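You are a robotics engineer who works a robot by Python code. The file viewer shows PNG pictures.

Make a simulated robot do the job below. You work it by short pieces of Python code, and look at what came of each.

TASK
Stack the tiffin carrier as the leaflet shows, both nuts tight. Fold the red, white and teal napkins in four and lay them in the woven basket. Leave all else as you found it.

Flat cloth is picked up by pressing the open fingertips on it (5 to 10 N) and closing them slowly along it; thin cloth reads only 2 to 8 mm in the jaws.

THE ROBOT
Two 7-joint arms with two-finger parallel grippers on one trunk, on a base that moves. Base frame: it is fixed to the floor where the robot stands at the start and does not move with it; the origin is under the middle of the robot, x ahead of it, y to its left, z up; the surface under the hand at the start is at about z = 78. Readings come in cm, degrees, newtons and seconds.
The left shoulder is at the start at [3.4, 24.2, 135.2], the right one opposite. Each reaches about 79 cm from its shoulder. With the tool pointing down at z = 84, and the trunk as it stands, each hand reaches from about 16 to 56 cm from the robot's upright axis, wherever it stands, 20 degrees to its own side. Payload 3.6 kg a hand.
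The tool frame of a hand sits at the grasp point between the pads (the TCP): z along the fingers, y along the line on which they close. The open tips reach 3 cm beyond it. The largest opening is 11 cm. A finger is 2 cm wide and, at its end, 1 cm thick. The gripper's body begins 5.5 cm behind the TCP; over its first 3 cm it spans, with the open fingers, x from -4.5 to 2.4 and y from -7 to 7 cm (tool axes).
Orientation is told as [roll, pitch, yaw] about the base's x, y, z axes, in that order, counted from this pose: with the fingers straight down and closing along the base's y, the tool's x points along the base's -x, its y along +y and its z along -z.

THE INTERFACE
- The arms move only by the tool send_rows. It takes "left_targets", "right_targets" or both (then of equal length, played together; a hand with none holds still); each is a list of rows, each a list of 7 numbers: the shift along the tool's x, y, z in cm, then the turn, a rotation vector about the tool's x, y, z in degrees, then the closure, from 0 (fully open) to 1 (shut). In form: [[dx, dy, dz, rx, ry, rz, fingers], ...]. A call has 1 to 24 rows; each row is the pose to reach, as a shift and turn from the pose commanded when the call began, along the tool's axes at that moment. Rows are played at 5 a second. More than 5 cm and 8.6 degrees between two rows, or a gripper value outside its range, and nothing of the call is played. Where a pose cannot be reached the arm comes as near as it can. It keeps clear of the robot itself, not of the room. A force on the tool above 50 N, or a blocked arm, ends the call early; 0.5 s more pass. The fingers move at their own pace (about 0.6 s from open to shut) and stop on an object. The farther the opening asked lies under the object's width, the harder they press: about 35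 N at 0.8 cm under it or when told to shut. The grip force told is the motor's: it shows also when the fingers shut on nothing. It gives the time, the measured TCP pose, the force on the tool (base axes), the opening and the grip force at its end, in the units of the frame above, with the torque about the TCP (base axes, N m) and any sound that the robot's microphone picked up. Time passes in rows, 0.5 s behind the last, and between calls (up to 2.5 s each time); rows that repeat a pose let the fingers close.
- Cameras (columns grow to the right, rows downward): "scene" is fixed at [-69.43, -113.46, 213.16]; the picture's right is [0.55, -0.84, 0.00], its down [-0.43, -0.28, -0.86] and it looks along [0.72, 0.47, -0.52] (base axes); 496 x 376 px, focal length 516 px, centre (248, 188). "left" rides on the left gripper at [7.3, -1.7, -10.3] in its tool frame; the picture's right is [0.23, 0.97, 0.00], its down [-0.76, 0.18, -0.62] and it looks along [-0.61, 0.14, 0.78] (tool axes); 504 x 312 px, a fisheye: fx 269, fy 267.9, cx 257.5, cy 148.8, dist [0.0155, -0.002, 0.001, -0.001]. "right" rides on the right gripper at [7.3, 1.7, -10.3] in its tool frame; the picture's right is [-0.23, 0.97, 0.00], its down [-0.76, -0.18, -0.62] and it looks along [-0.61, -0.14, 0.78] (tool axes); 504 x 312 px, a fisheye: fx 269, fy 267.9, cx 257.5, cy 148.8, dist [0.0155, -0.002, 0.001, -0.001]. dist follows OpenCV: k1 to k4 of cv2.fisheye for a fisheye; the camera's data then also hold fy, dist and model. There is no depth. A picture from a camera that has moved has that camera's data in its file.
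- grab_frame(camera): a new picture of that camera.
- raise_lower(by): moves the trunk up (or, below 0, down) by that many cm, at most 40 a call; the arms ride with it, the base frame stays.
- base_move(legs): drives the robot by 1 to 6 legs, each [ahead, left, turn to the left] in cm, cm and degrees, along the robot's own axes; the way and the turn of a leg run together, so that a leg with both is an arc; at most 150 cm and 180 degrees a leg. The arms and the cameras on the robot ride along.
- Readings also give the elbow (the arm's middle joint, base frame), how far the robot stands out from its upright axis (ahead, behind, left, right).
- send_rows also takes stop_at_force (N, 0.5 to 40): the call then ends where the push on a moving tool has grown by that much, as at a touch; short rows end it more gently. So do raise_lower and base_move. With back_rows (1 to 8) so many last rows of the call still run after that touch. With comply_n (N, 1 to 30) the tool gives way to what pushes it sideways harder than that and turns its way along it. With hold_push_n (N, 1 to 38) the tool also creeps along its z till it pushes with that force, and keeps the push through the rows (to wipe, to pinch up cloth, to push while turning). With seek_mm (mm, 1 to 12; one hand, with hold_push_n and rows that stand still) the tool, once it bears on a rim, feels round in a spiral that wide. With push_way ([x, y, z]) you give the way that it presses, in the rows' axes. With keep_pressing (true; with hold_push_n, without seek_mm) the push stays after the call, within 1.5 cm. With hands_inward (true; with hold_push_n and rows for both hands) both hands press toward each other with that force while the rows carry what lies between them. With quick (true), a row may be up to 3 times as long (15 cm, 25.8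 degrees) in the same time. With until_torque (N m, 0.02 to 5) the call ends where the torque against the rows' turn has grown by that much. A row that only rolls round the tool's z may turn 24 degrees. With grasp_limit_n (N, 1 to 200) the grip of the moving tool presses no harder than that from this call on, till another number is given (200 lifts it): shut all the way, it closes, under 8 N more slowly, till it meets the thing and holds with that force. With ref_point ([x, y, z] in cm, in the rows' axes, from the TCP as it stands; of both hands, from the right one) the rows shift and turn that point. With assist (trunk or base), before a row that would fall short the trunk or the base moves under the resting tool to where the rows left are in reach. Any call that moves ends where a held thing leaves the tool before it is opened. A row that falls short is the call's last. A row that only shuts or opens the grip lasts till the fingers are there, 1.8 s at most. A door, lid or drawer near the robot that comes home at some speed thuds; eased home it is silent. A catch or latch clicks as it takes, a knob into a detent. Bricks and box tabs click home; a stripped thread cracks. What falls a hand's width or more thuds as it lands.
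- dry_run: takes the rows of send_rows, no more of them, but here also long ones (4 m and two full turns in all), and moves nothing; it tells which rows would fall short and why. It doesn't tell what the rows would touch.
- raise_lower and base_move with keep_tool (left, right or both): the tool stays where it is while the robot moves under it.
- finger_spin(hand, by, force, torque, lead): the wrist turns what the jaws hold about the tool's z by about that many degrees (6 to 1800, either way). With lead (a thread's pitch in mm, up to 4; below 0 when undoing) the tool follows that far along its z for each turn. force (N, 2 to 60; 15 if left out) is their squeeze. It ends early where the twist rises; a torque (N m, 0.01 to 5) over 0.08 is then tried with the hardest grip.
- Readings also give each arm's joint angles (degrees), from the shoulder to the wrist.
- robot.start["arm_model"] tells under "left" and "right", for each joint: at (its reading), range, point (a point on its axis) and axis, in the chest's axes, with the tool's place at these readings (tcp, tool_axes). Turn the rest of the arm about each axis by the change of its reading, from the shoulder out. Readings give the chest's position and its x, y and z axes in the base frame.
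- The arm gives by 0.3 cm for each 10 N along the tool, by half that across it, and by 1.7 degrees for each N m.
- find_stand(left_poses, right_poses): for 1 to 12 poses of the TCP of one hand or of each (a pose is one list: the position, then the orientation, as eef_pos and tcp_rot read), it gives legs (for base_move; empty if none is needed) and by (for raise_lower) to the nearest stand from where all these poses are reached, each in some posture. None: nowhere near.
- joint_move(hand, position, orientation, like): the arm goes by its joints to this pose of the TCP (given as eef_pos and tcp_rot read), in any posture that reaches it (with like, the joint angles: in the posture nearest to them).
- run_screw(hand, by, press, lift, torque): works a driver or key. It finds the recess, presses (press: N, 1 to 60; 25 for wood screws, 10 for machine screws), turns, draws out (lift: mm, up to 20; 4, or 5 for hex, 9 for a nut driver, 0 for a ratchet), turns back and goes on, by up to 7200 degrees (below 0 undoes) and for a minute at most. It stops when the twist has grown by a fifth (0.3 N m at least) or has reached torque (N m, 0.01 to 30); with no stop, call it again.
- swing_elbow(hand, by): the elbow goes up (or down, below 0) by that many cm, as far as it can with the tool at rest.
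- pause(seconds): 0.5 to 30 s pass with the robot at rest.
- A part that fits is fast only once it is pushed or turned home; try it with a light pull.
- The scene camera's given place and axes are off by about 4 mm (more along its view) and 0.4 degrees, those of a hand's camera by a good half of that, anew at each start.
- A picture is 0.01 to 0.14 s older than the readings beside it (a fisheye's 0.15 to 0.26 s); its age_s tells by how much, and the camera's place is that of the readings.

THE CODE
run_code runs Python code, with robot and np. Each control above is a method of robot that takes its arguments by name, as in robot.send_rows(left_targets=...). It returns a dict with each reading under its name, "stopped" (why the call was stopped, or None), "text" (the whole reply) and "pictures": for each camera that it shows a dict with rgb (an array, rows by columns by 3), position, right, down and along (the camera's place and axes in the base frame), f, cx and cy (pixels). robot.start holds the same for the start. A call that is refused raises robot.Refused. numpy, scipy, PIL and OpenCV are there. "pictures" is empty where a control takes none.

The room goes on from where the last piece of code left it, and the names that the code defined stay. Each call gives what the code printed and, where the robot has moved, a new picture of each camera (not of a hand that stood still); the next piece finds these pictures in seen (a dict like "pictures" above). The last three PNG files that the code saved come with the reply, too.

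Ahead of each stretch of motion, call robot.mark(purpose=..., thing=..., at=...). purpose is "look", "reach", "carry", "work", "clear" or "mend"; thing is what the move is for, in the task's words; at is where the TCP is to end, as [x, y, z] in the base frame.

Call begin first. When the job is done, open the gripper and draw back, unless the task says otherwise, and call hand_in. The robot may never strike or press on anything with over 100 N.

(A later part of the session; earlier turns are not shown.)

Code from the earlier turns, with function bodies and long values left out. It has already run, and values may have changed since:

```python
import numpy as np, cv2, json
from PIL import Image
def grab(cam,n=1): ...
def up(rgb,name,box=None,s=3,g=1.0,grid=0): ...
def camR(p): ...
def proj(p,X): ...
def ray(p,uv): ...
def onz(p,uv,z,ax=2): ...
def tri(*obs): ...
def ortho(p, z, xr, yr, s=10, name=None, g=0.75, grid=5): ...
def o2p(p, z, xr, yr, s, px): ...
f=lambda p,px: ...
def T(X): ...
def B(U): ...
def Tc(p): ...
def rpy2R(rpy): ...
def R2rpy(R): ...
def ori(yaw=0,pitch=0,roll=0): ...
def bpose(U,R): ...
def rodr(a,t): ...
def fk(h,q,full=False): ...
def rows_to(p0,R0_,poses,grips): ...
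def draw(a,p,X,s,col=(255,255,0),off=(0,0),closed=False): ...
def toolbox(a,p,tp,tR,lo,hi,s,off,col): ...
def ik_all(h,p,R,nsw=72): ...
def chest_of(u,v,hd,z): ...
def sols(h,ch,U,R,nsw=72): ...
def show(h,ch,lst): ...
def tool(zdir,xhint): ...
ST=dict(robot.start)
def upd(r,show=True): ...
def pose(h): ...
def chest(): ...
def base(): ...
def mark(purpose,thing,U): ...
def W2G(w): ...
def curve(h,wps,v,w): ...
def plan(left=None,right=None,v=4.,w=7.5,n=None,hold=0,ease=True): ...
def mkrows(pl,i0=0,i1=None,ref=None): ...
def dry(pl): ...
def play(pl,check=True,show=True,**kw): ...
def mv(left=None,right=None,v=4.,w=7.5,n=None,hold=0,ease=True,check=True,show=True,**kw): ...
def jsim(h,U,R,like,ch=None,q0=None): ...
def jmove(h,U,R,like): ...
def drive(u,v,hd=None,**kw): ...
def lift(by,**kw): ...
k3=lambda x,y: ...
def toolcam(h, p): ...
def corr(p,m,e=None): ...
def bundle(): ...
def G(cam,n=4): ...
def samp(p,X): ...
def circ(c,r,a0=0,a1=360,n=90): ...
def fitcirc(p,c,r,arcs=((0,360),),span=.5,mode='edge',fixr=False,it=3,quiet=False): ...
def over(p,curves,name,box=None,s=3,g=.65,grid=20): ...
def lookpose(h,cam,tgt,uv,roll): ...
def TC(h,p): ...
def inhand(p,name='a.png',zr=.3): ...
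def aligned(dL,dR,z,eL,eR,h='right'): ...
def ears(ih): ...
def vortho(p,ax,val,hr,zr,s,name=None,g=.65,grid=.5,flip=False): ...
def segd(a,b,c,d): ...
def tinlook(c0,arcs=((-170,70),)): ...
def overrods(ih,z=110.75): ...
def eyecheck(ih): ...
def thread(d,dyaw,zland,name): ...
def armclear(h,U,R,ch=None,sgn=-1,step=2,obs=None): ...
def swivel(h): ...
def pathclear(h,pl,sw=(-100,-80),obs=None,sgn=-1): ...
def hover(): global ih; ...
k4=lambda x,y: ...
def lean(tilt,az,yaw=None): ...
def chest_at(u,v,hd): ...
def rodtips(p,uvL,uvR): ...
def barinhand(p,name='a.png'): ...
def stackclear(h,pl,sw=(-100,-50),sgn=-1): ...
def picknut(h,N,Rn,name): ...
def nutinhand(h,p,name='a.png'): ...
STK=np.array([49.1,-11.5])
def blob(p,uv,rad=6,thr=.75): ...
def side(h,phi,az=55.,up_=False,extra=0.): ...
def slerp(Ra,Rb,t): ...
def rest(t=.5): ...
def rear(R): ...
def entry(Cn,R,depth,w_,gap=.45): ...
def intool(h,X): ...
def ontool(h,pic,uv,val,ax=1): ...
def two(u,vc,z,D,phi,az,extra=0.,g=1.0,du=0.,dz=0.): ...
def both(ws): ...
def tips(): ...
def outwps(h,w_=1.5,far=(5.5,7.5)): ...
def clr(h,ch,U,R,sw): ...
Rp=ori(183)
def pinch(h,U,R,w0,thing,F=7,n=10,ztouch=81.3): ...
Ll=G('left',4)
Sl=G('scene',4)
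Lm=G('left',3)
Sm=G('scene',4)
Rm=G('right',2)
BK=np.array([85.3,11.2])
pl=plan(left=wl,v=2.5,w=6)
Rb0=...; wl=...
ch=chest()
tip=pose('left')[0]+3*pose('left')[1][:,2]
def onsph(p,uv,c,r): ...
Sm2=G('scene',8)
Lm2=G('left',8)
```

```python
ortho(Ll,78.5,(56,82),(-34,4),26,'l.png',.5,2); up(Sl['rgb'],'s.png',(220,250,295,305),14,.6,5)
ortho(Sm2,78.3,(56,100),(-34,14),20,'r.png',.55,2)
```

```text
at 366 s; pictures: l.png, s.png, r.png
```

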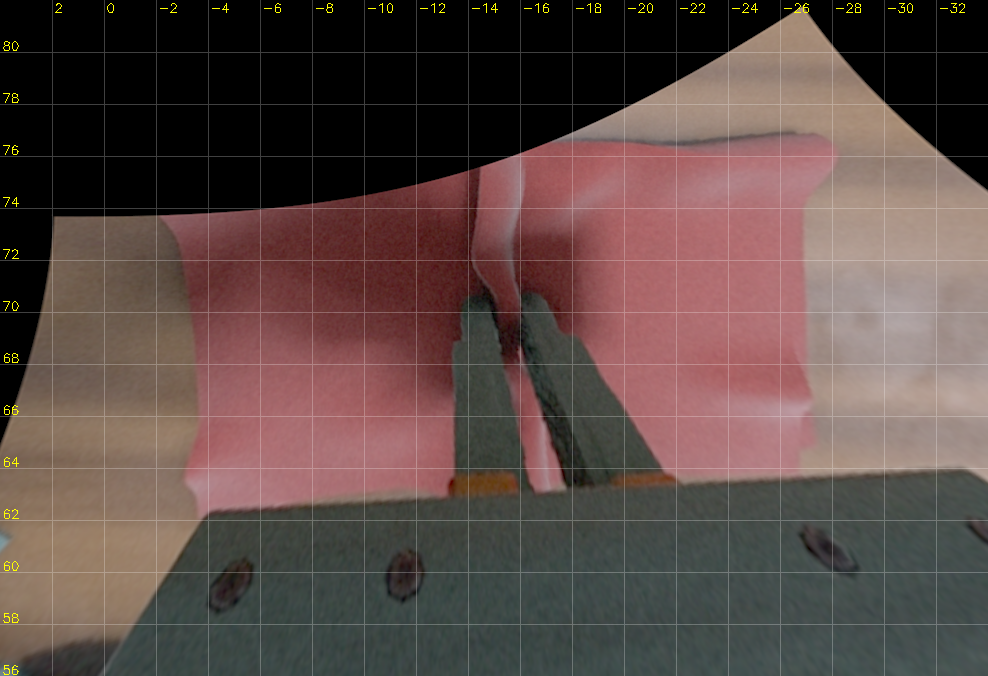

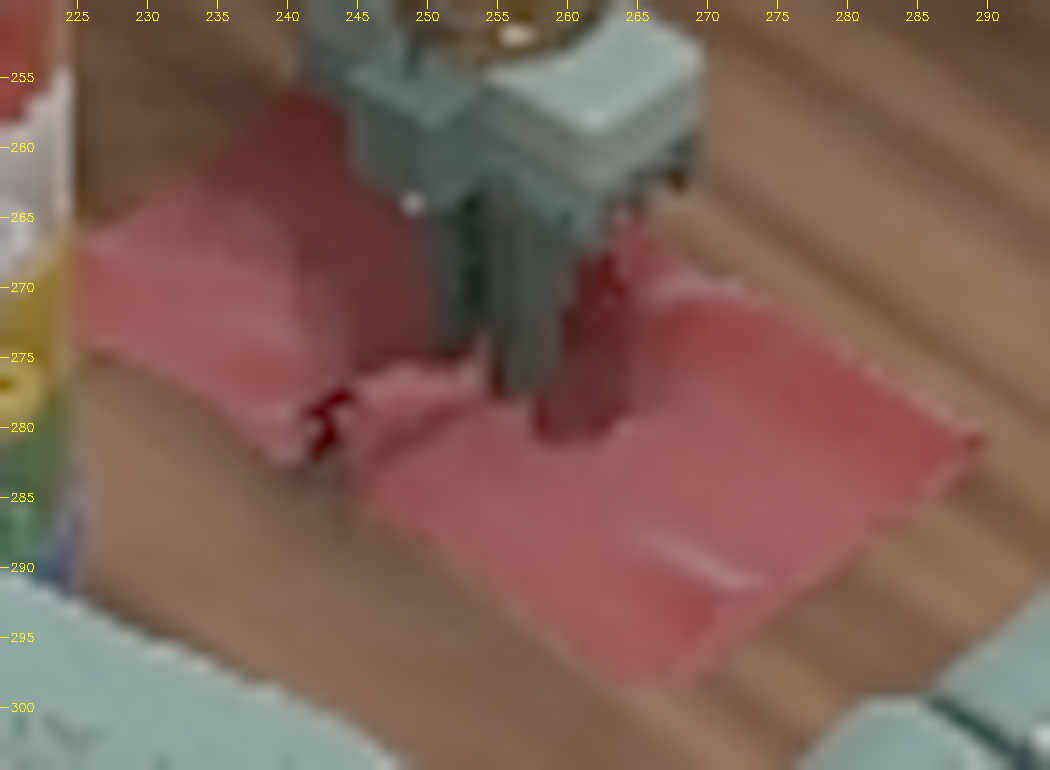

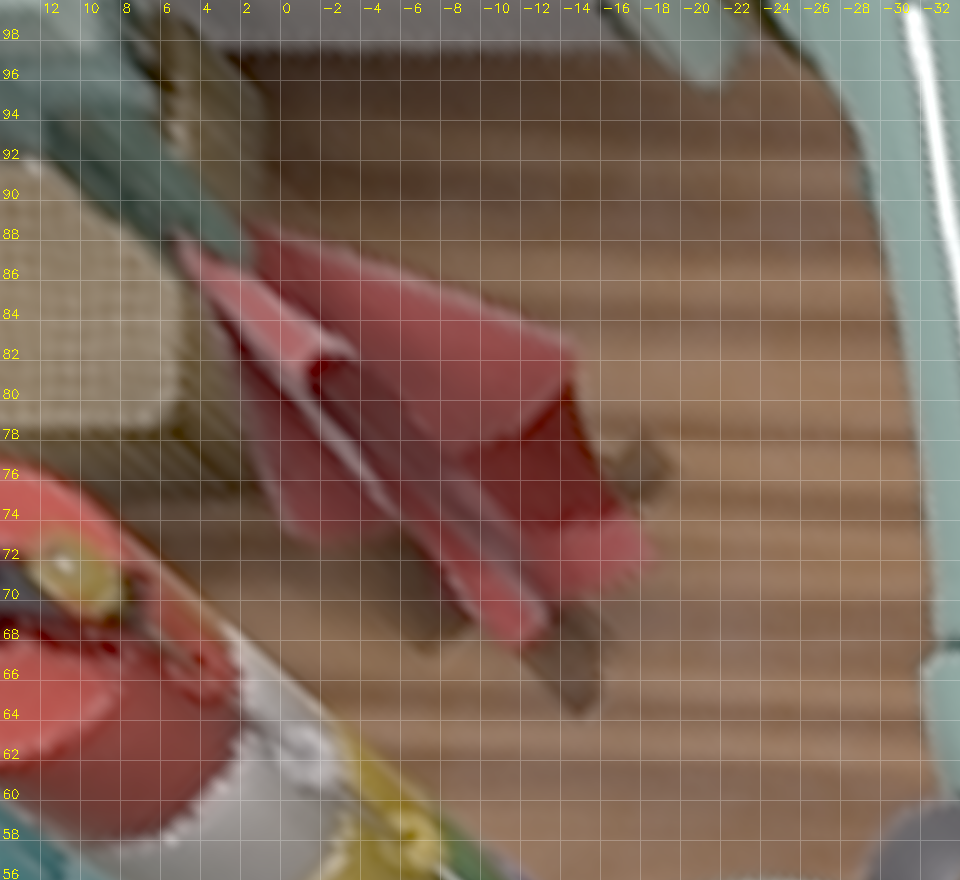

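```python
print(proj(Sm2,tip))
CAMREL={}
for h,pic in(('left',Lm2),('right',Rm)):
    p,R=pose(h); CAMREL[h]=(pic,R.T@(np.asarray(pic['position'])-p),[R.T@np.asarray(pic[k]) for k in('right','down','along')])
def vcam(h,U,R):
    pic,o,ax=CAMREL[h]; q=dict(pic); q['position']=np.asarray(U)+R@o
    for k,a in zip(('right','down','along'),ax): q[k]=R@a
    return q
pts=tip+np.array([[0,0,0],[0,0,-18],[-7,0,-4],[5,-7,-10],[-7,-8,-8],[3,7,-11],[-5,-5,-18]])
for az,ex,tp in[(65,0,[66,-34,92]),(65,-15,[70,-34,92]),(55,-15,[72,-32,94]),(70,0,[72,-33,92]),(70,10,[70,-33,92])]:
    R=side('right',90,az,False,ex); U=np.array(tp)-3*R[:,2]; print(az,ex,tp,proj(vcam('right',U,R),pts).round().astype(int).tolist(),dry(plan(right=[(U,R)]))[:60])
```

```text
[255.5  235.02]
65 0 [66, -34, 92] [[366, 52], [236, 57], [325, -4], [277, 115], [266, 16], [300, 55], [206, 37]] every row is in reach
65 -15 [70, -34, 92] [[366, 64], [235, 67], [329, 6], [269, 118], [270, 6], [299, 77], [209, 36]] right hand would fall short: row 11, 12, 13, 14 (row 11: the
55 -15 [72, -32, 94] [[373, 51], [242, 48], [336, -13], [262, 100], [263, -17], [311, 63], [212, 14]] right hand would fall short: row 12, 13, 14 (row 12: the arm
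70 0 [72, -33, 92] [[346, 5], [205, 25], [299, -52], [251, 76], [234, -42], [275, 23], [171, -1]] right hand would fall short: row 13, 14 (row 13: the arm is 
70 10 [70, -33, 92] [[345, -6], [202, 16], [293, -63], [253, 71], [228, -39], [272, 7], [165, -2]] every row is in reach
at 366 s; pictures: scene
```

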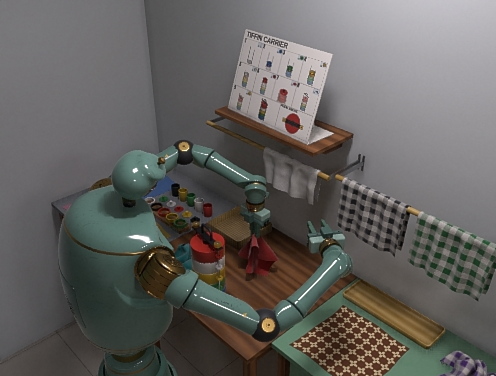

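```python
R=side('right',90,65,False,0); U=np.array([65,-34,92])-3*R[:,2]
mark('mend','red napkin',U)
pl=plan(right=[(U,R,W2G(4))],v=3.5,w=7); stackclear('right',pl,(-110,-40),0)
r=play(pl); rest()
Ro=G('right',6);So=G('scene',4)
up(Ro['rgb'],'r.png',(160,0,420,170),4,.5,10);up(So['rgb'],'s.png',(200,200,310,310),9,.6,10)
```

```text
arm/wrist/body: 28.2/34.9/26.9 28.3/34.4/26.2 28.3/34.0/25.6 28.2/33.6/25.1 28.1/33.3/24.6 28.0/33.0/24.2 27.8/32.7/23.9 27.6/32.5/23.6 27.3/32.3/23.4 27.0/32.2/23.3 26.5/32.1/23.2 26.1/32.0/23.1 25.5/31.9/23.1 25.2/31.9/23.1
t=369.1 stopped=None
 l p[ 70.48 -13.96  99.36] rpy[   0.3   -0.2 -177.2] F[0.3 0.2 0. ] M[-0.04  0.05 -0.01] w0.96 g34 q[ 116    8 -123   74  -85   80   47] e[ 58  10 128]
 r p[ 64.93 -36.74  93.27] rpy[65.1  0.  -0.3] F[ 0.6 -0.2  0. ] M[0.06 0.02 0.09] w3.88 g0 q[  60   32  -49   56  153 -106   31] e[ 36 -52 105]
 {"right joints allow a turn about the tool's z of": [150.0, -240.0]}
at 370 s; pictures: scene, right, r.png, s.png
```

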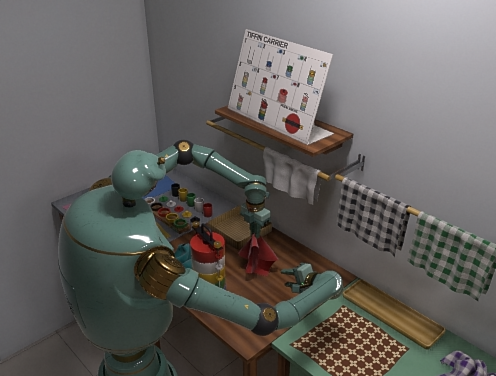

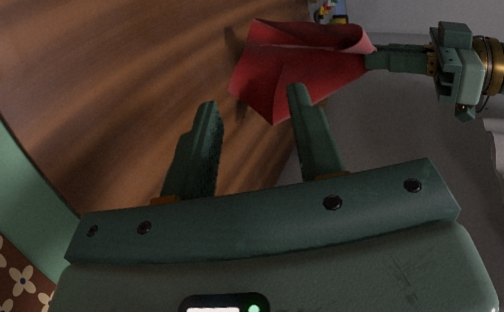

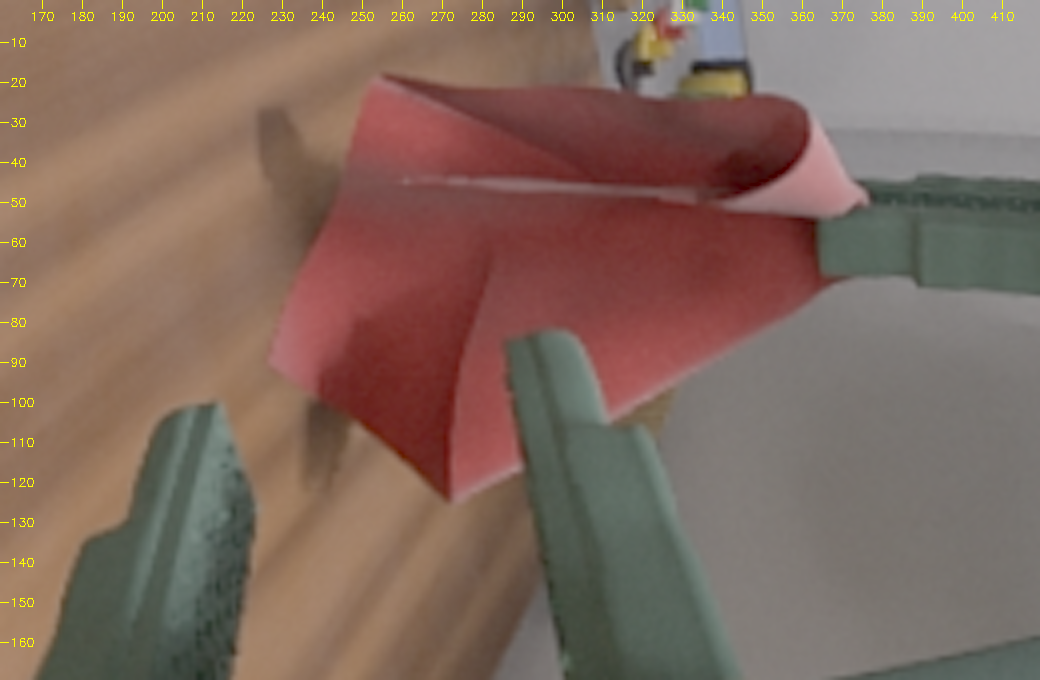

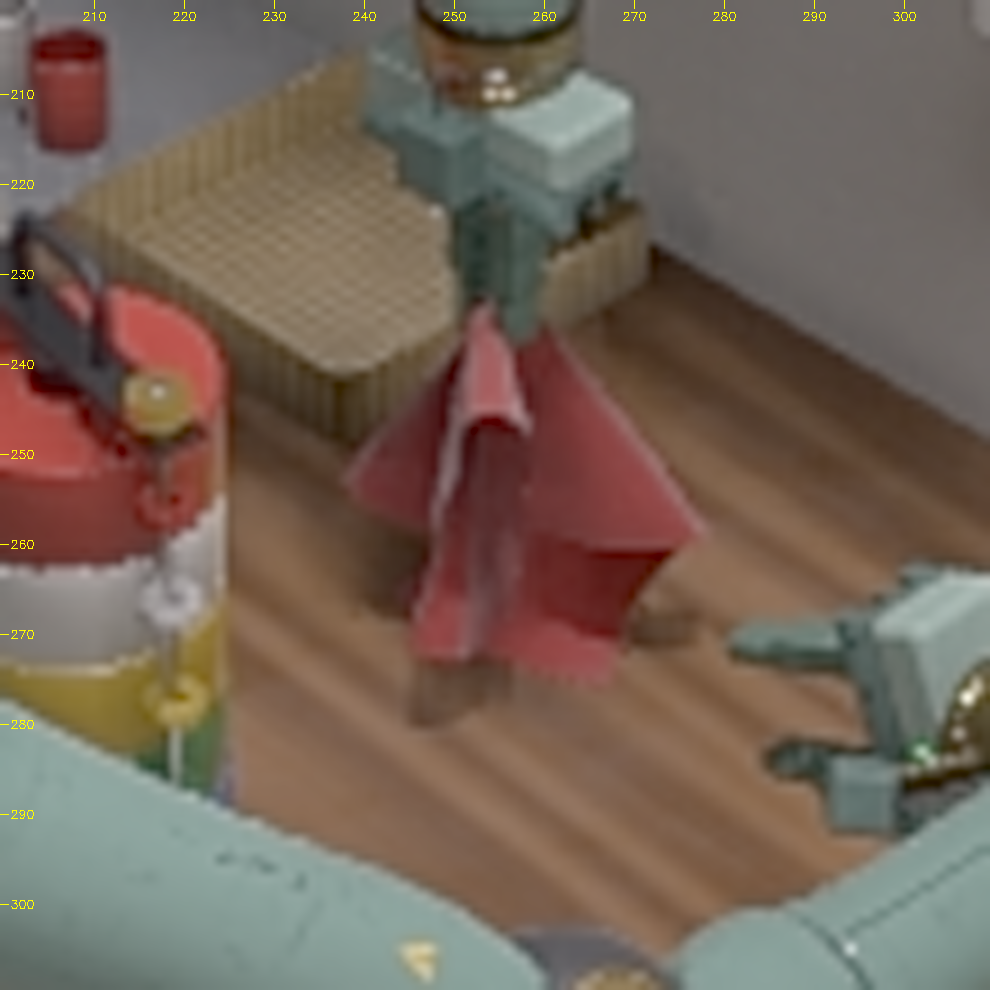

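```python
for nm,a,b in[('fold end',(277.5,259),(272,125)),('low corner',(267,276),(227.5,90)),('v1',(245.5,272.5),(254,18.5)),('v2',(252,273),(245,45)),('v2b',(252,273),(254,18.5)),('top corner',(258,258.5),(283,62)),('ridge end',(254,245.5),(358,25)),('ridge end2',(258,247.5),(340,50))]:
    X,e=tri((So,a),(Ro,b)); print(nm,X,e,(X-tip).round(1),np.linalg.norm(X-tip).round(1), proj(Lm2,X).round())
a=cv2.resize(np.rot90(np.asarray(Ro['rgb'])[0:140,200:390],1).astype(np.float32),None,fx=6,fy=6,interpolation=cv2.INTER_CUBIC)
g=a[...,0]; a=np.clip((a/255)**.7*1.5*255,0,255).astype(np.uint8); Image.fromarray(a).save('r.png')
```

```text
fold end [ 76.71 -20.1   84.88] [[0.2, -0.1], [-0.3, -0.7]] [  6.2  -6.1 -11.5] 14.4 [339.   6.]
low corner [ 71.86 -19.29  78.95] [[0.3, -0.8], [-2.1, -1.2]] [  1.4  -5.3 -17.4] 18.3 [303.  34.]
v1 [ 63.74 -15.59  83.32] [[0.3, -0.9], [-2.6, -1.2]] [ -6.7  -1.6 -13.1] 14.8 [252. 103.]
v2 [ 67.06 -15.76  81.19] [[0.3, -0.8], [-2.3, -1.2]] [ -3.4  -1.8 -15.2] 15.7 [262.  70.]
v2b [ 62.99 -19.83  85.8 ] [[0.1, -0.2], [-0.8, -0.4]] [ -7.5  -5.8 -10.6] 14.2 [288. 129.]
top corner [ 69.99 -15.86  86.3 ] [[-0.1, 0.2], [0.4, 0.4]] [ -0.5  -1.9 -10.1] 10.3 [273.  62.]
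ridge end [ 65.18 -18.31  96.33] [[-0.5, 0.6], [1.8, 2.3]] [-5.3 -4.3 -0. ] 6.8 [293. 184.]
ridge end2 [ 67.8  -17.99  94.03] [[-0.1, 0.1], [0.4, 0.5]] [-2.7 -4.  -2.3] 5.4 [298. 136.]
code110:4: RuntimeWarning: invalid value encountered in power
  g=a[...,0]; a=np.clip((a/255)**.7*1.5*255,0,255).astype(np.uint8); Image.fromarray(a).save('r.png')
code110:4: RuntimeWarning: invalid value encountered in cast
  g=a[...,0]; a=np.clip((a/255)**.7*1.5*255,0,255).astype(np.uint8); Image.fromarray(a).save('r.png')
at 370 s; pictures: r.png
```

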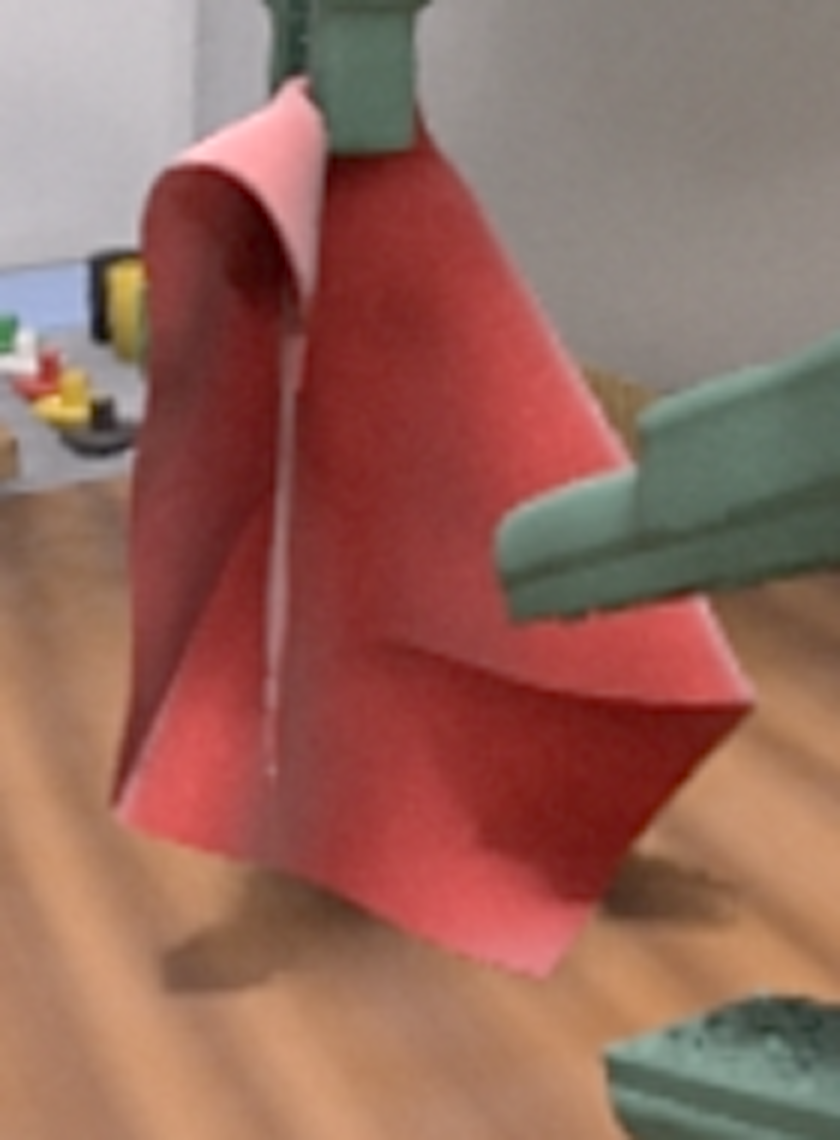

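```python
def cdist(P):
    P=np.atleast_2d(P); d=[]
    for c,r_,top in[(STK,6.0,103.5),(STK+[0,7.15],1.3,107.6),(STK-[0,7.15],1.3,107.6),(STK+[0,2.5],1,111),(STK-[0,2.5],1,111)]:
        d.append(np.hypot(np.clip(np.hypot(*(P[:,:2]-c).T)-r_,0,None),np.clip(P[:,2]-top,0,None)))
    return np.min(d,0)
def quick(h,ch,U,R,sws):
    sg=1 if h=='left' else -1; S=ch[0]+ch[1]@[1.96,24.18*sg,0]; W=np.asarray(U)-19*R[:,2]; d=np.linalg.norm(W-S)
    if d>60: return d,-99
    l1,l2=31.34,28.95; a=(d*d+l1*l1-l2*l2)/(2*d); rr=np.sqrt(l1*l1-a*a); b=(W-S)/d; dn=-ch[1][:,2]; dn=dn-b*(b@dn); dn/=np.linalg.norm(dn); t=np.linspace(0,1,20)[:,None]; o=[]
    for sw in sws:
        E=S+a*b+rr*(rodr(b,np.radians(sw))@dn); o.append(min((cdist(W+(E-W)*t)-(3.7+1.5*t[:,0])).min(),(cdist(S+(E-S)*t)-5).min()))
    return d,min(o)
def tp(h,tip_,az,ex,phi=90): R=side(h,phi,az,h=='left',ex); return np.array(tip_)-3*R[:,2],R
res=[]
RPs=[tp('right',[88.3,5.5,91.5],65,30),tp('right',[79,5.5,80.5],50,20),tp('right',[78,5.5,104],55,25)]
LPs=[tp('left',[88.3,15.2,91.5],55,40),tp('left',[79,15.2,80.5],42,20),tp('left',[78,15.2,104],45,25)]
LPr=[tp('left',[88.5,15.2,86],45,45),tp('left',[84.5,15.2,80.5],42,35)]
for u in np.arange(13,22,1.):
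  for v in np.arange(-24,4,2.):
    if np.hypot(u-STK[0],v-STK[1])<31.8 or np.hypot(u-41,v+40)<28.5 or np.hypot(u-41,v-20)<28.5: continue
    for hd in np.arange(-10,31,2.5):
        ch=chest_at(u,v,hd); r1=[quick('right',ch,U,R,(-70,-90,-110)) for U,R in RPs]; l1=[quick('left',ch,U,R,(70,110)) for U,R in LPs]; l2=[quick('left',ch,U,R,(70,110)) for U,R in LPr]
        res.append((u,v,hd,max(x[0] for x in r1),min(x[1] for x in r1),max(x[0] for x in l1),min(x[1] for x in l1),max(x[0] for x in l2)))
res=np.array(res); np.set_printoptions(suppress=True,linewidth=160)
sc=np.minimum(np.minimum(60-res[:,3],60-res[:,5]),res[:,4]-2); print(res[np.argsort(-sc)[:12]].round(1))
sc=np.minimum(np.minimum(60-res[:,3],60-res[:,7]),res[:,4]-2); print(res[np.argsort(-sc)[:6]].round(1))
```

```text
[[18.  -4.   7.5 56.   4.1 58.  28.5 59.5]
 [18.  -4.   5.  57.   3.4 57.  28.8 58.6]
 [18.  -2.   7.5 55.5  3.4 57.7 29.9 59.4]
 [19.   0.  12.5 52.1  3.4 58.7 30.5 60.3]
 [19.   0.  10.  53.1  3.3 57.6 31.4 59.3]
 [18.  -2.  10.  54.5  3.8 58.8 29.1 60.4]
 [19.   0.   7.5 54.1  3.1 56.6 31.8 58.3]
 [17.  -4.   7.5 56.9  3.3 58.9 27.6 60.5]
 [18.  -4.  10.  55.   4.6 59.  27.6 60.5]
 [18.   0.  10.  54.   2.9 58.6 30.6 60.2]
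 [17.  -6.   7.5 57.5  3.8 59.2 26.  60.7]
 [18.  -2.   5.  56.5  2.8 56.7 30.3 58.4]]
[[18.  -4.   5.  57.   3.4 57.  28.8 58.6]
 [19.   0.   7.5 54.1  3.1 56.6 31.8 58.3]
 [18.  -2.   5.  56.5  2.8 56.7 30.3 58.4]
 [19.   0.   5.  55.1  2.7 55.6 31.9 57.4]
 [19.   0.  10.  53.1  3.3 57.6 31.4 59.3]
 [18.  -2.   7.5 55.5  3.4 57.7 29.9 59.4]]
at 370 s; pictures: none, as the robot has not moved
```

```python
ch=chest_at(18,-4,6.5)
for U,R in RPs: print([round(float(quick('right',ch,U,R,(sw,))[1]),1) for sw in(-50,-70,-90,-110,-130,-150)])
ch=chest()
for psi in(20,40,60,80):
    s_=np.array([np.cos(np.radians(psi)),np.sin(np.radians(psi)),0]); tipL=np.array([68,-12,118.]); C=tipL-5.5*s_-[0,0,13]
    RL=ori(180+psi); RR=lean(130,psi,psi+180); UR=C-1*RR[:,2]; pre=C-11*RR[:,2]
    print('psi',psi); show('left',ch,[('L',tipL+[0,0,3],RL)]); show('right',ch,[('pre',pre,RR),('clamp',UR,RR)])
    print('   ',clr('right',ch,pre,RR,(-90,-30)),clr('right',ch,UR,RR,(-90,-30)),dry(plan(left=[(tipL+[0,0,3],RL)],right=[(pre,RR),(UR,RR)]))[:200])
print(swivel('right'))
```

```text
[2.5, 3.8, 5.0, 6.0, 6.7, 7.2]
[2.6, 4.5, 4.7, 4.9, 5.1, 5.3]
[6.2, 9.5, 12.3, 14.3, 14.9, 15.1]
psi 20
L         | n 9 m  8 q[ 118   14  -84   70  156 -136  -37] e[ 57  13 131] | n17 m 37 q[ 124   14  -94   70 -112  126   46] e[ 56  13 133]
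pre       | n28 m 45 q[ 47  25 -99  99 -76 -92 -25] e[ 32 -47  97] | n30 m 45 q[ 47  25 -99  99  49  92 100] e[ 32 -47  97]
clamp     | n31 m 42 q[ 52  19 -89  97 -74 -77 -33] e[ 36 -45  98] | n32 m 42 q[ 52  19 -89  97  62  77 104] e[ 36 -45  98]
    43(3.2,m45) 44(-3.7,m42) right hand would fall short: row 15, 16, 17, 18, 19 (row 15: the arm would meet the robot's body; short by 0.5 cm and 3.0 degrees; another posture of the arm reaches the last pose; with assist the rob
psi 40
L         | n 9 m  8 q[ 118   14  -84   70  156 -136  -17] e[ 57  13 131] | n17 m 37 q[ 124   14  -94   70 -112  126   66] e[ 56  13 133]
pre       | n29 m 49 q[ 51  34 -96  95 -95 -80   3] e[ 32 -51 100] | n31 m 40 q[  60   33 -107   95   43   89  131] e[ 35 -51 102]
clamp     | n31 m 49 q[ 59  26 -92  94 -90 -69  -5] e[ 37 -48 101] | n31 m 40 q[  66   25 -102   94   57   78  132] e[ 39 -48 104]
    45(7.0,m49) 45(2.4,m49) every row is in reach
psi 60
L         | n 9 m  8 q[ 118   14  -84   70  156 -136    3] e[ 57  13 131] | n17 m 37 q[ 124   14  -94   70 -112  126   86] e[ 56  13 133]
pre       | n29 m 53 q[  57   33  -94   78 -111  -86   41] e[ 34 -51 102] | n32 m 32 q[  21   10  -21   78  -51   78 -140] e[ 25 -39  90]
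clamp     | n29 m 49 q[  64   26  -92   82 -109  -72   32] e[ 38 -48 103] | n29 m 31 q[  30    8  -33   82  -38   59 -137] e[ 30 -38  92]
    50(13.4,m53) 49(8.3,m49) right hand would fall short: row 14 (row 14: the arm would meet the robot's body; short by 0.8 cm and 4.0 degrees; another posture of the arm reaches the last pose; with assist the robot looks for a p
psi 80
L         | n 9 m  8 q[ 118   14  -84   70  156 -136   23] e[ 57  13 131] | n17 m 37 q[ 124   14  -94   70 -112  126  106] e[ 56  13 133]
pre       | n30 m 41 q[  62   18  -91   44 -112 -113   85] e[ 40 -45 102] | n32 m 28 q[  42    5  -21   44  -71  114 -144] e[ 36 -38  96]
clamp     | n28 m 41 q[  67   18  -90   60 -120  -90   70] e[ 41 -45 104] | n30 m 32 q[  47    9  -45   60  -38   85 -138] e[ 37 -40  97]
    58(15.4,m41) 55(11.0,m41) right hand would fall short: row 5, 6, 7, 8, 9, 10, 11, 12, 13, 14, 15, 16, 17, 18 (row 5: joint 5 at its end (1 is at the shoulder); short by 0.2 cm and 3.0 degrees; another posture of the arm reache
-58.00000000000001
at 370 s; pictures: scene
```

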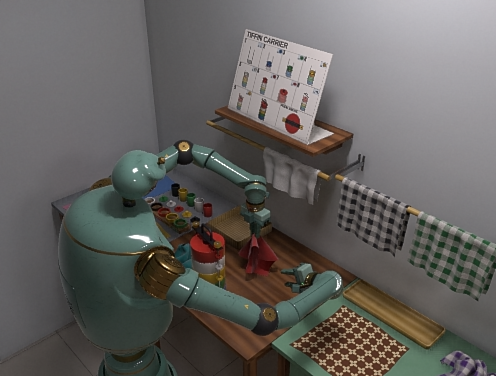

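```python
ch=chest()
tipL=np.array([70.5,-13,104.]); RLh=ori(203); cone=tipL+6*np.array([np.cos(np.radians(235)),np.sin(np.radians(235)),0])
RRh=lean(42,55,55); preR_=cone-11*RRh[:,2]; UR=cone-1*RRh[:,2]
show('right',ch,[('pre',preR_,RRh),('grip',UR,RRh)])
print(dry(plan(left=[(tipL+[0,0,3],RLh)],right=[(preR_,RRh),(UR,RRh)])))
for psi in(-20,-35,-50):
    s_=np.array([np.cos(np.radians(psi)),np.sin(np.radians(psi)),0])
    for nm,RH in[('vert',ori(psi)),('lean',rodr(s_,np.radians(25))@lean(15,psi,psi))]:
        tH=np.array([69,0,112.]); UH=tH-3*RH[:,2]; print(psi,nm,RH[:,2].round(2),clr('right',ch,UH,RH,(-110,-60))); show('right',ch,[('H',UH,RH)])
    C=tH-4*s_-[0,0,12]
    for tl in(90,75,60):
        RL=lean(tl,psi,psi); print('  tilt',tl,clr('left',ch,C,RL,(60,110))); show('left',ch,[('pre',C-10*RL[:,2],RL),('clamp',C,RL)])
```

```text
pre       | n32 m 34 q[ 125   40 -112  110  123  -44    6] e[ 36 -55 131] | n31 m 26 q[  70   28  -40  110 -138  106  145] e[ 40 -51 108]
grip      | n32 m 43 q[ 107   29 -104  101  105  -43   15] e[ 42 -51 124] | n24 m 23 q[  67   22  -52  101 -140   91  149] e[ 41 -47 106]
every row is in reach
-20 vert [ 0.  0. -1.] 63(-99.0,m-1)
H         | none | none
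-20 lean [ 0.38  0.3  -0.88] 52(7.6,m15)
H         | n24 m 15 q[114  -8 -88  72 114 -82 117] e[ 47 -32 128] | n22 m 15 q[ 114   -8  -88   72 -114   82 -110] e[ 47 -32 128]
  tilt 90 29(7.3,m10)
pre       | none | none
clamp     | n31 m 10 q[ -9 -12   1 134  32 -36 -23] e[20 10 90] | n26 m 10 q[  -5   18  -16  134  147   36 -155] e[26 24 90]
  tilt 75 26(7.0,m4)
pre       | none | none
clamp     | n33 m  4 q[ -3 -18   2 140  27 -66  -7] e[23  6 90] | n25 m  4 q[   4   27  -21  140  151   67 -165] e[32 27 91]
  tilt 60 26(6.5,m3)
pre       | none | none
clamp     | n34 m  3 q[  8 -19   2 141  28 -98   9] e[28  4 90] | n31 m  3 q[  8 -19   2 141 149  98 129] e[28  4 90]
-35 vert [ 0.  0. -1.] 63(-99.0,m-1)
H         | none | none
-35 lean [ 0.45  0.19 -0.88] 52(6.6,m12)
H         | n24 m 12 q[116 -11 -91  72 112 -86 136] e[ 47 -30 129] | n20 m 12 q[ 116  -11  -91   72 -118   86  -94] e[ 47 -30 129]
  tilt 90 30(12.6,m13)
pre       | n27 m  1 q[-14 -21  31 143  93 -75 -43] e[17  7 92] | n26 m  1 q[ -14  -21   31  143 -129   75   95] e[17  7 92]
clamp     | n30 m 13 q[ -4  -9  13 131  68 -55 -36] e[23 11 89] | n28 m 13 q[  -4   -9   13  131 -141   55  115] e[23 11 89]
  tilt 75 28(12.2,m7)
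pre       | none | none
clamp     | n35 m  7 q[  3 -13  14 137  58 -82 -14] e[27  8 89] | n16 m  7 q[  33   67  -55  137  153   49 -117] e[ 41  40 108]
  tilt 60 27(11.5,m6)
pre       | none | none
clamp     | n37 m  6 q[  14  -17   15  138   56 -112    2] e[32  5 90] | n10 m  6 q[-51 128  27 138 157  57 -78] e[ 51  34 128]
-50 vert [ 0.  0. -1.] 63(-99.0,m-1)
H         | none | none
-50 lean [ 0.48  0.06 -0.88] 53(7.6,m8)
H         | n19 m  8 q[116 -15 -90  68 111 -95 155] e[ 47 -28 129] | n16 m  8 q[ 116  -15  -90   68 -126   95  -82] e[ 47 -28 129]
  tilt 90 33(17.6,m20)
pre       | n30 m 13 q[ -3  -7  39 131 112 -93 -33] e[24 13 89] | n42 m 13 q[  -3   -7   39  131 -123   93   91] e[24 13 89]
clamp     | n32 m 20 q[  2   1  17 124  92 -68 -37] e[28 16 89] | n35 m 20 q[   2    1   17  124 -126   68  106] e[28 16 89]
  tilt 75 31(17.2,m15)
pre       | n42 m  4 q[ 122   -2  142  140    4 -152 -114] e[ 57   9 131] | n41 m  4 q[122  -2 142 140  57 152 -61] e[ 57   9 131]
clamp     | n36 m 15 q[ 10  -6  22 129  83 -97 -16] e[31 12 89] | n33 m 15 q[   6    6   14  129 -147   82  120] e[31 18 89]
  tilt 60 30(16.2,m13)
pre       | n40 m  1 q[ 144   -1  146  143  -36  -98 -140] e[ 51  11 141] | n35 m  1 q[144  -1 146 143  84  98 -20] e[ 51  11 141]
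clamp     | n38 m 13 q[  19   -9   21  131   81 -124    3] e[35  9 90] | n23 m 13 q[  12   34   -3  131 -151   78  151] e[36 31 94]
at 370 s; pictures: scene
```

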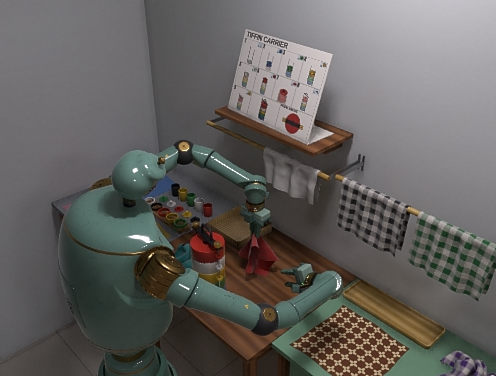

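```python
ch=chest(); psi=65; s_=np.array([np.cos(np.radians(psi)),np.sin(np.radians(psi)),0])
tipL=np.array([71.5,-12,112.]); RLh=lean(12,-10,180+psi); C=tipL-5.5*s_-[0,0,13]
show('left',ch,[('hang',tipL-3*RLh[:,2],RLh)])
RC=lean(118,psi,psi); pre=C-12*RC[:,2]
for nm,U in[('pre',pre),('clamp',C-.5*RC[:,2])]:
    print(nm,U.round(1),[(int(round(x[2])),np.round(x[0]).astype(int).tolist()) for x in sols('right',ch,U,RC,18) if -101<x[2]<-39 and x[0][5]>0],clr('right',ch,U,RC,(-100,-50)))
chG=chest_at(18,-4,6.5)
def tpr(tip_,az,ex,phi=90): R=side('right',phi,az,True,ex); return np.array(tip_)-3*R[:,2],R
for nm,(U,R) in[('hang',tpr([78,5.5,104],55,25)),('far',tpr([88.3,5.5,91.5],65,30)),('fin',tpr([79,5.5,80.5],50,20))]:
    print(nm,[(int(round(x[2])),np.round(x[0]).astype(int).tolist()) for x in sols('right',chG,U,R,18) if -121<x[2]<-59 and x[0][5]>0])
for U,R in LPs+LPr: print('L',[(int(round(x[2])),np.round(x[0]).astype(int).tolist()) for x in sols('left',chG,U,R,18) if 79<x[2]<121 and x[0][5]>0])
```

```text
hang      | n19 m 34 q[ 106   18  -76   82  130 -128    6] e[ 59  15 125] | n18 m 42 q[ 116   19  -91   82 -122  112  104] e[ 58  16 129]
pre [ 64.7 -26.6  93.4] [(-100, [63, 29, -101, 61, 14, 89, 3]), (-80, [52, 29, -78, 61, -4, 82, 15]), (-60, [42, 25, -56, 61, -24, 80, 27]), (-40, [34, 18, -36, 61, -46, 83, 37])] 55(18.8,m52)
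clamp [ 69.  -17.4  98.8] [(-100, [71, 19, -106, 64, 30, 76, 2]), (-80, [61, 20, -85, 64, 11, 68, 15]), (-60, [50, 17, -64, 64, -11, 64, 29]), (-40, [42, 11, -45, 64, -36, 65, 41])] 54(12.1,m43)
hang [(-120, [115, 24, -121, 92, -84, 14, 94]), (-100, [101, 29, -100, 92, -103, 31, 91]), (-80, [85, 29, -78, 92, -117, 48, 82]), (-60, [71, 23, -57, 92, -131, 65, 70])]
far [(-120, [91, 12, -122, 52, 31, 17, -30]), (-100, [83, 15, -102, 52, -24, 15, 9]), (-80, [74, 15, -82, 52, -67, 22, 32]), (-60, [66, 13, -62, 52, -94, 33, 36])]
fin [(-120, [86, 12, -124, 60, -11, 13, 4]), (-100, [77, 16, -105, 60, -64, 20, 38]), (-80, [67, 17, -84, 60, -92, 32, 43]), (-60, [57, 14, -64, 60, -112, 44, 39])]
L [(80, [78, 23, -79, 46, -71, 46, 17]), (100, [86, 23, -101, 46, -43, 40, 9]), (120, [93, 21, -122, 46, -12, 37, -4])]
L [(80, [70, 24, -78, 46, -83, 62, -1]), (100, [78, 24, -100, 46, -58, 54, -5]), (120, [86, 21, -122, 46, -31, 49, -14])]
L [(80, [90, 40, -78, 78, -89, 70, 30]), (100, [106, 40, -104, 78, -65, 56, 26]), (120, [119, 35, -128, 78, -36, 47, 14]), (120, [-61, 145, 52, 78, -36, 47, 14])]
L [(80, [76, 17, -80, 37, -84, 47, 28]), (100, [83, 16, -101, 37, -59, 41, 24]), (120, [89, 14, -121, 37, -31, 36, 15])]
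L [(80, [72, 16, -80, 33, -80, 53, 10]), (100, [78, 16, -100, 33, -56, 48, 6]), (120, [83, 14, -121, 33, -29, 44, -1])]
at 370 s; pictures: none, as the robot has not moved
```

```python
tipL=np.array([71.5,-12,115.]); C=tipL-5.5*s_-[0,0,13]; pre=C-12*RC[:,2]; print(pre)
def jcheck(h,q1,q0=None,n=11):
    ch=chest(); q0=np.array(ST[h+'_joint angles']) if q0 is None else q0
    body=np.array([[x,y,z] for x in(-2.4,2.4) for y in(-7,0,7) for z in(-5.5,-11)]+[[-4.5,0,z] for z in(-6,-11)]+[[9.5,y,z] for y in(-3,3) for z in(-8.5,-13)]+[[0,y,3] for y in(-3,3)])
    for t in np.linspace(0,1,n):
        p,Rr,P,A=fk(h,q0+(q1-q0)*t,True); p=ch[1]@p+ch[0]; Rw=ch[1]@Rr; Bp=p+body@Rw.T
        print(' tcp',p.round(),'z',Rw[:,2].round(2),'min z %.1f max u %.1f carrier %.1f'%(Bp[:,2].min(),Bp[:,0].max(),cdist(Bp).min()))
s=sols('right',ch,pre,RC,180); q1=min(s,key=lambda x:np.linalg.norm(x[0]-[56,29,-80,62,-4,82,15]))[0]; print(q1.round()); jcheck('right',q1)
wl=[([70.7,-13.5,107],slerp(pose('left')[1],RLh,.15)),(tipL-3*RLh[:,2],RLh)]
print(dry(plan(left=wl,v=2.5,w=5)))
```

```text
[ 64.7  -26.59  96.37]
[ 55.  33. -80.  69.   2.  77.  16.]
 tcp [ 65. -37.  93.] z [ 0.    0.91 -0.42] min z 89.3 max u 69.4 carrier 19.8
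 tcp [ 68. -37.  90.] z [ 0.18  0.81 -0.55] min z 85.4 max u 71.3 carrier 22.0
 tcp [ 71. -39.  86.] z [ 0.37  0.67 -0.65] min z 82.2 max u 73.1 carrier 21.5
 tcp [ 74. -41.  85.] z [ 0.55  0.49 -0.67] min z 80.6 max u 76.4 carrier 22.1
 tcp [ 77. -42.  85.] z [ 0.72  0.35 -0.6 ] min z 81.0 max u 79.4 carrier 22.9
 tcp [ 79. -43.  86.] z [ 0.86  0.26 -0.44] min z 81.4 max u 81.5 carrier 23.3
 tcp [ 80. -41.  89.] z [ 0.94  0.27 -0.23] min z 81.2 max u 82.9 carrier 23.5
 tcp [ 79. -38.  92.] z [0.93 0.36 0.  ] min z 81.8 max u 82.5 carrier 22.2
 tcp [ 76. -34.  94.] z [0.83 0.52 0.21] min z 81.8 max u 79.9 carrier 18.9
 tcp [ 71. -30.  96.] z [0.64 0.68 0.37] min z 82.0 max u 75.1 carrier 15.3
 tcp [ 65. -27.  96.] z [0.37 0.8  0.47] min z 81.9 max u 69.5 carrier 10.0
every row is in reach
at 370 s; pictures: scene
```

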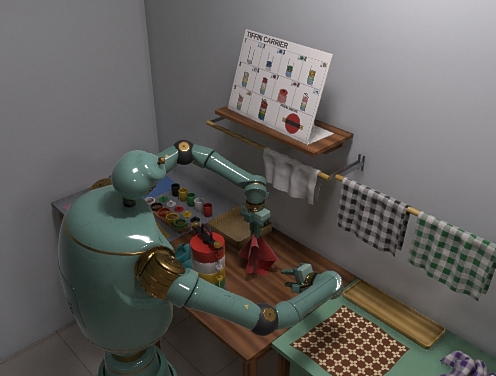

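```python
tipL=np.array([71.5,-12,117.])
wl=[([70.7,-13.5,107],slerp(pose('left')[1],RLh,.15)),(tipL-3*RLh[:,2],RLh)]
pR,RR=pose('right'); wr=[(pR+[1,-1,11],RR,W2G(6.5))]
mark('mend','red napkin',wl[-1][0])
r=mv(left=wl,right=wr,v=2.2,w=5); rest(1.5)
Rp_=G('right',5);Sp=G('scene',5);Lp=G('left',3)
up(np.rot90(Rp_['rgb'][0:170,150:450],1),'r.png',None,4,.55,0);up(Sp['rgb'],'s.png',(200,150,310,260),9,.6,10);up(Lp['rgb'],'l.png',None,2,.5,0)
```

```text
t=373.4 stopped=None
 l p[ 70.88 -11.98 120.  ] rpy[  11.5    3.1 -114.9] F[ 0.3  0.1 -0.4] M[-0.02  0.03 -0.01] w0.95 g34 q[ 140   12 -122   76  -82   92  102] e[ 52  13 140]
 r p[ 66.   -37.69 104.26] rpy[65.2 -0.1  0.2] F[ 0.4 -0.1 -0.2] M[0.08 0.03 0.07] w6.58 g0 q[  69   35  -46   62  159 -113   47] e[ 37 -53 109]
 {"left joints allow a turn about the tool's z of": [270.0, -70.0], "right joints allow a turn about the tool's z of": [130.0, -260.0]}
at 375 s; pictures: scene, right, left, r.png, s.png, l.png
```

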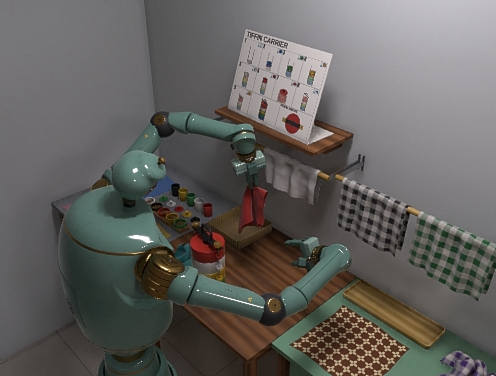

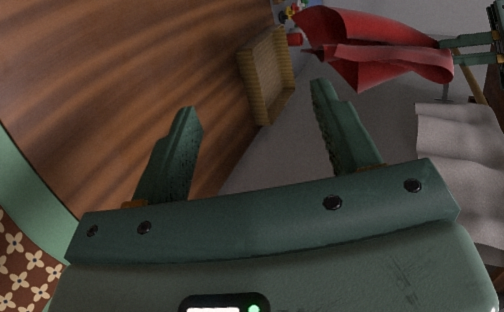

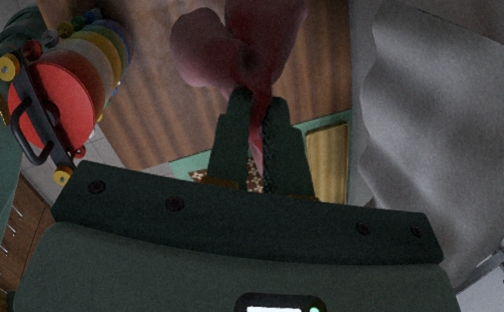

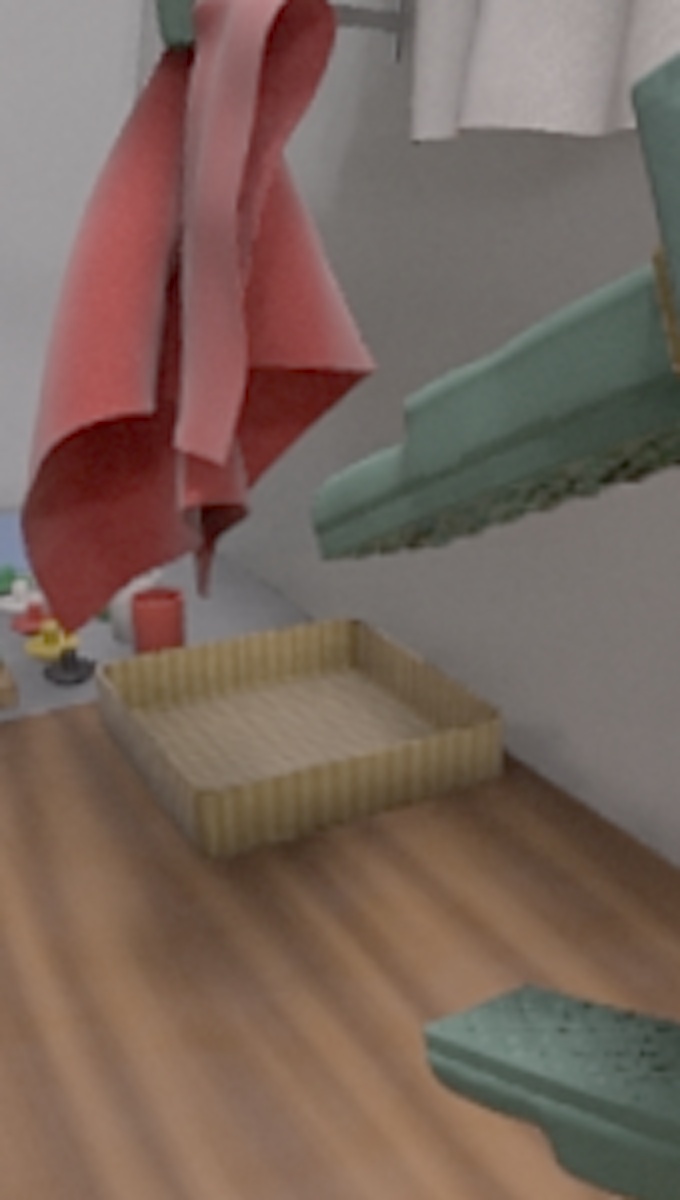

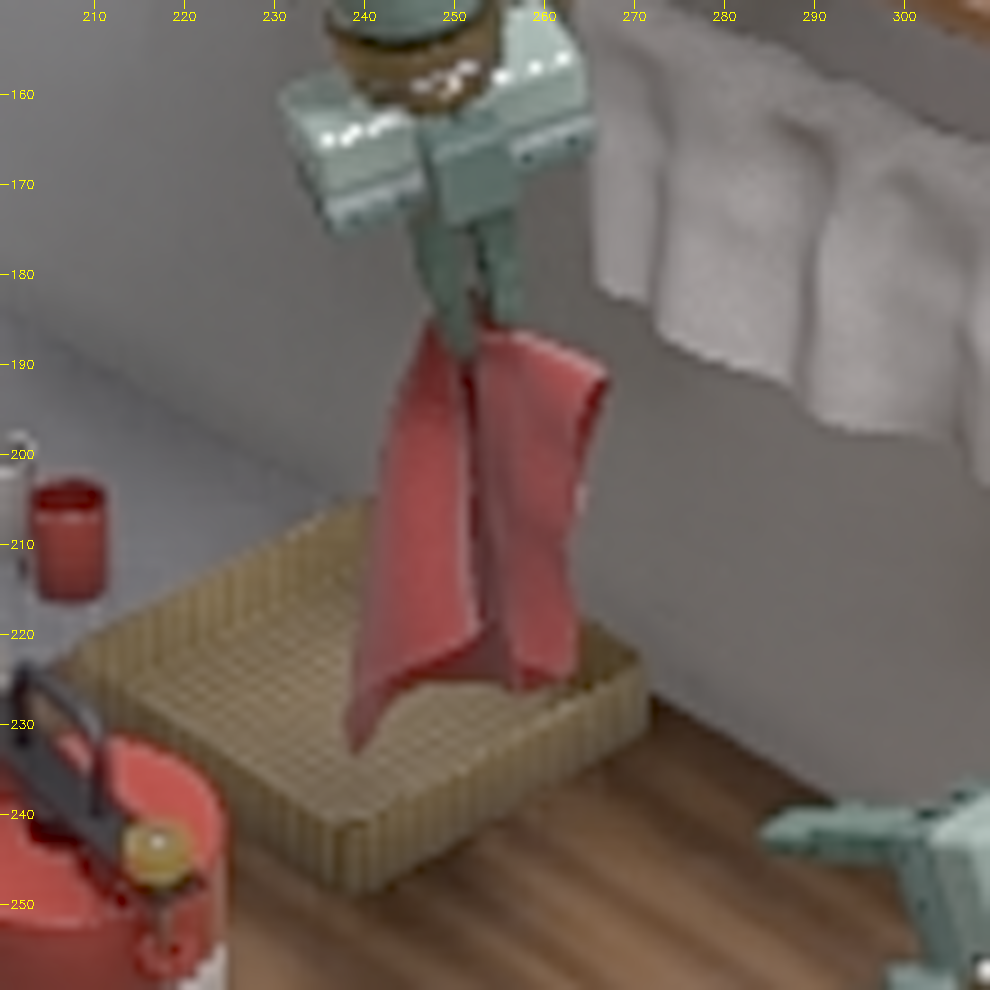

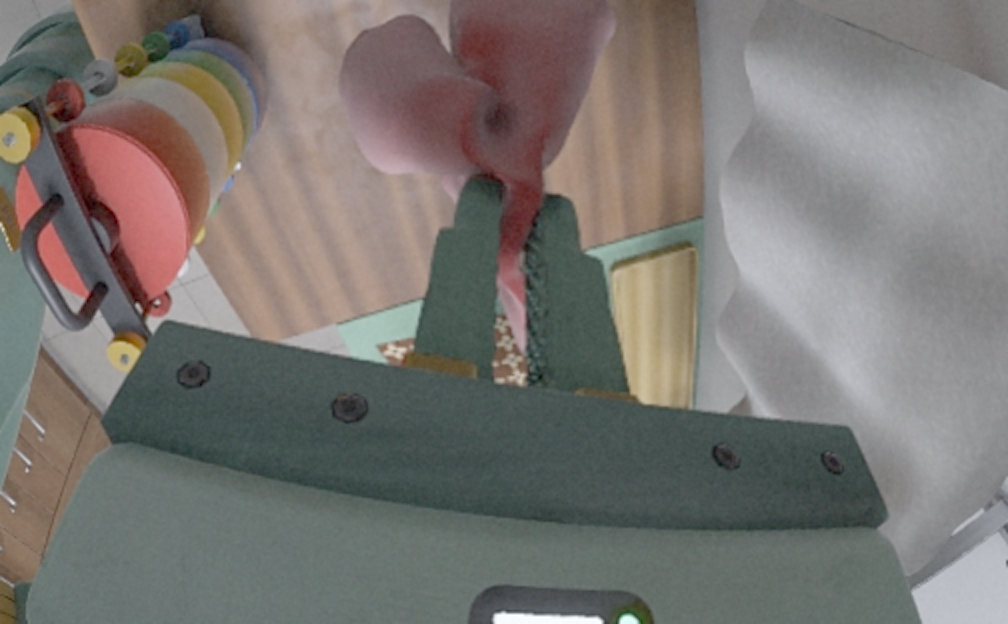

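```python
tip=tips()['left']; print(tip)
def unrot(x,y,x1=450,s=4): return (x1-y/s-.5,x/s-.5)
for nm,a,b in[('low left',(239,233),unrot(70,630)),('top near corner',(263.5,223.5),unrot(222,462)),('c2',(256.5,222),unrot(175,447)),('left ear',(252.5,219.5),unrot(152,412)),('loop',(266.5,192),unrot(300,0))]:
    X,e=tri((Sp,a),(Rp_,b)); print(nm,X,e,(X-tip).round(1),np.linalg.norm(X-tip).round(1))
for nm,b in[('low mid',unrot(203,597)),('right ear',unrot(374,370)),('low left',unrot(70,630)),('c',unrot(247,510))]:
    print(nm,[ (onz(Rp_,b,v_,1)-tip).round(1).tolist() for v_ in(-16,-12,-8)])
Rq=G('right',10); Sq=G('scene',10)
a=np.rot90(Rq['rgb'][0:110,280:460],1); up(a,'r.png',None,7,.5,0); up(Sq['rgb'],'s.png',(228,178,278,238),18,.55,5)
```

```text
[ 71.49 -12.09 117.04]
low left [66.82 -8.77 96.56] [[0.1, -0.3], [-0.6, -0.4]] [ -4.7   3.3 -20.5] 21.3
top near corner [ 69.46 -18.88 104.44] [[-0.5, 0.5], [1.6, 1.8]] [ -2.   -6.8 -12.6] 14.5
c2 [ 68.81 -16.15 104.29] [[0.0, -0.0], [-0.0, -0.0]] [ -2.7  -4.1 -12.8] 13.6
left ear [ 68.44 -14.61 105.  ] [[0.4, -0.4], [-1.2, -1.3]] [ -3.   -2.5 -12. ] 12.7
loop [ 71.32 -18.31 117.  ] [[-0.5, 0.3], [0.7, 1.7]] [-0.2 -6.2 -0. ] 6.2
low mid [[-1.9, -3.9, -17.5], [-0.4, 0.1, -18.9], [1.0, 4.1, -20.4]]
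right ear [[4.0, -3.9, -10.9], [6.2, 0.1, -11.4], [8.4, 4.1, -12.0]]
low left [[-6.2, -3.9, -17.8], [-5.3, 0.1, -19.2], [-4.4, 4.1, -20.7]]
c [[-0.3, -3.9, -15.0], [1.3, 0.1, -16.1], [2.9, 4.1, -17.1]]
at 375 s; pictures: r.png, s.png
```

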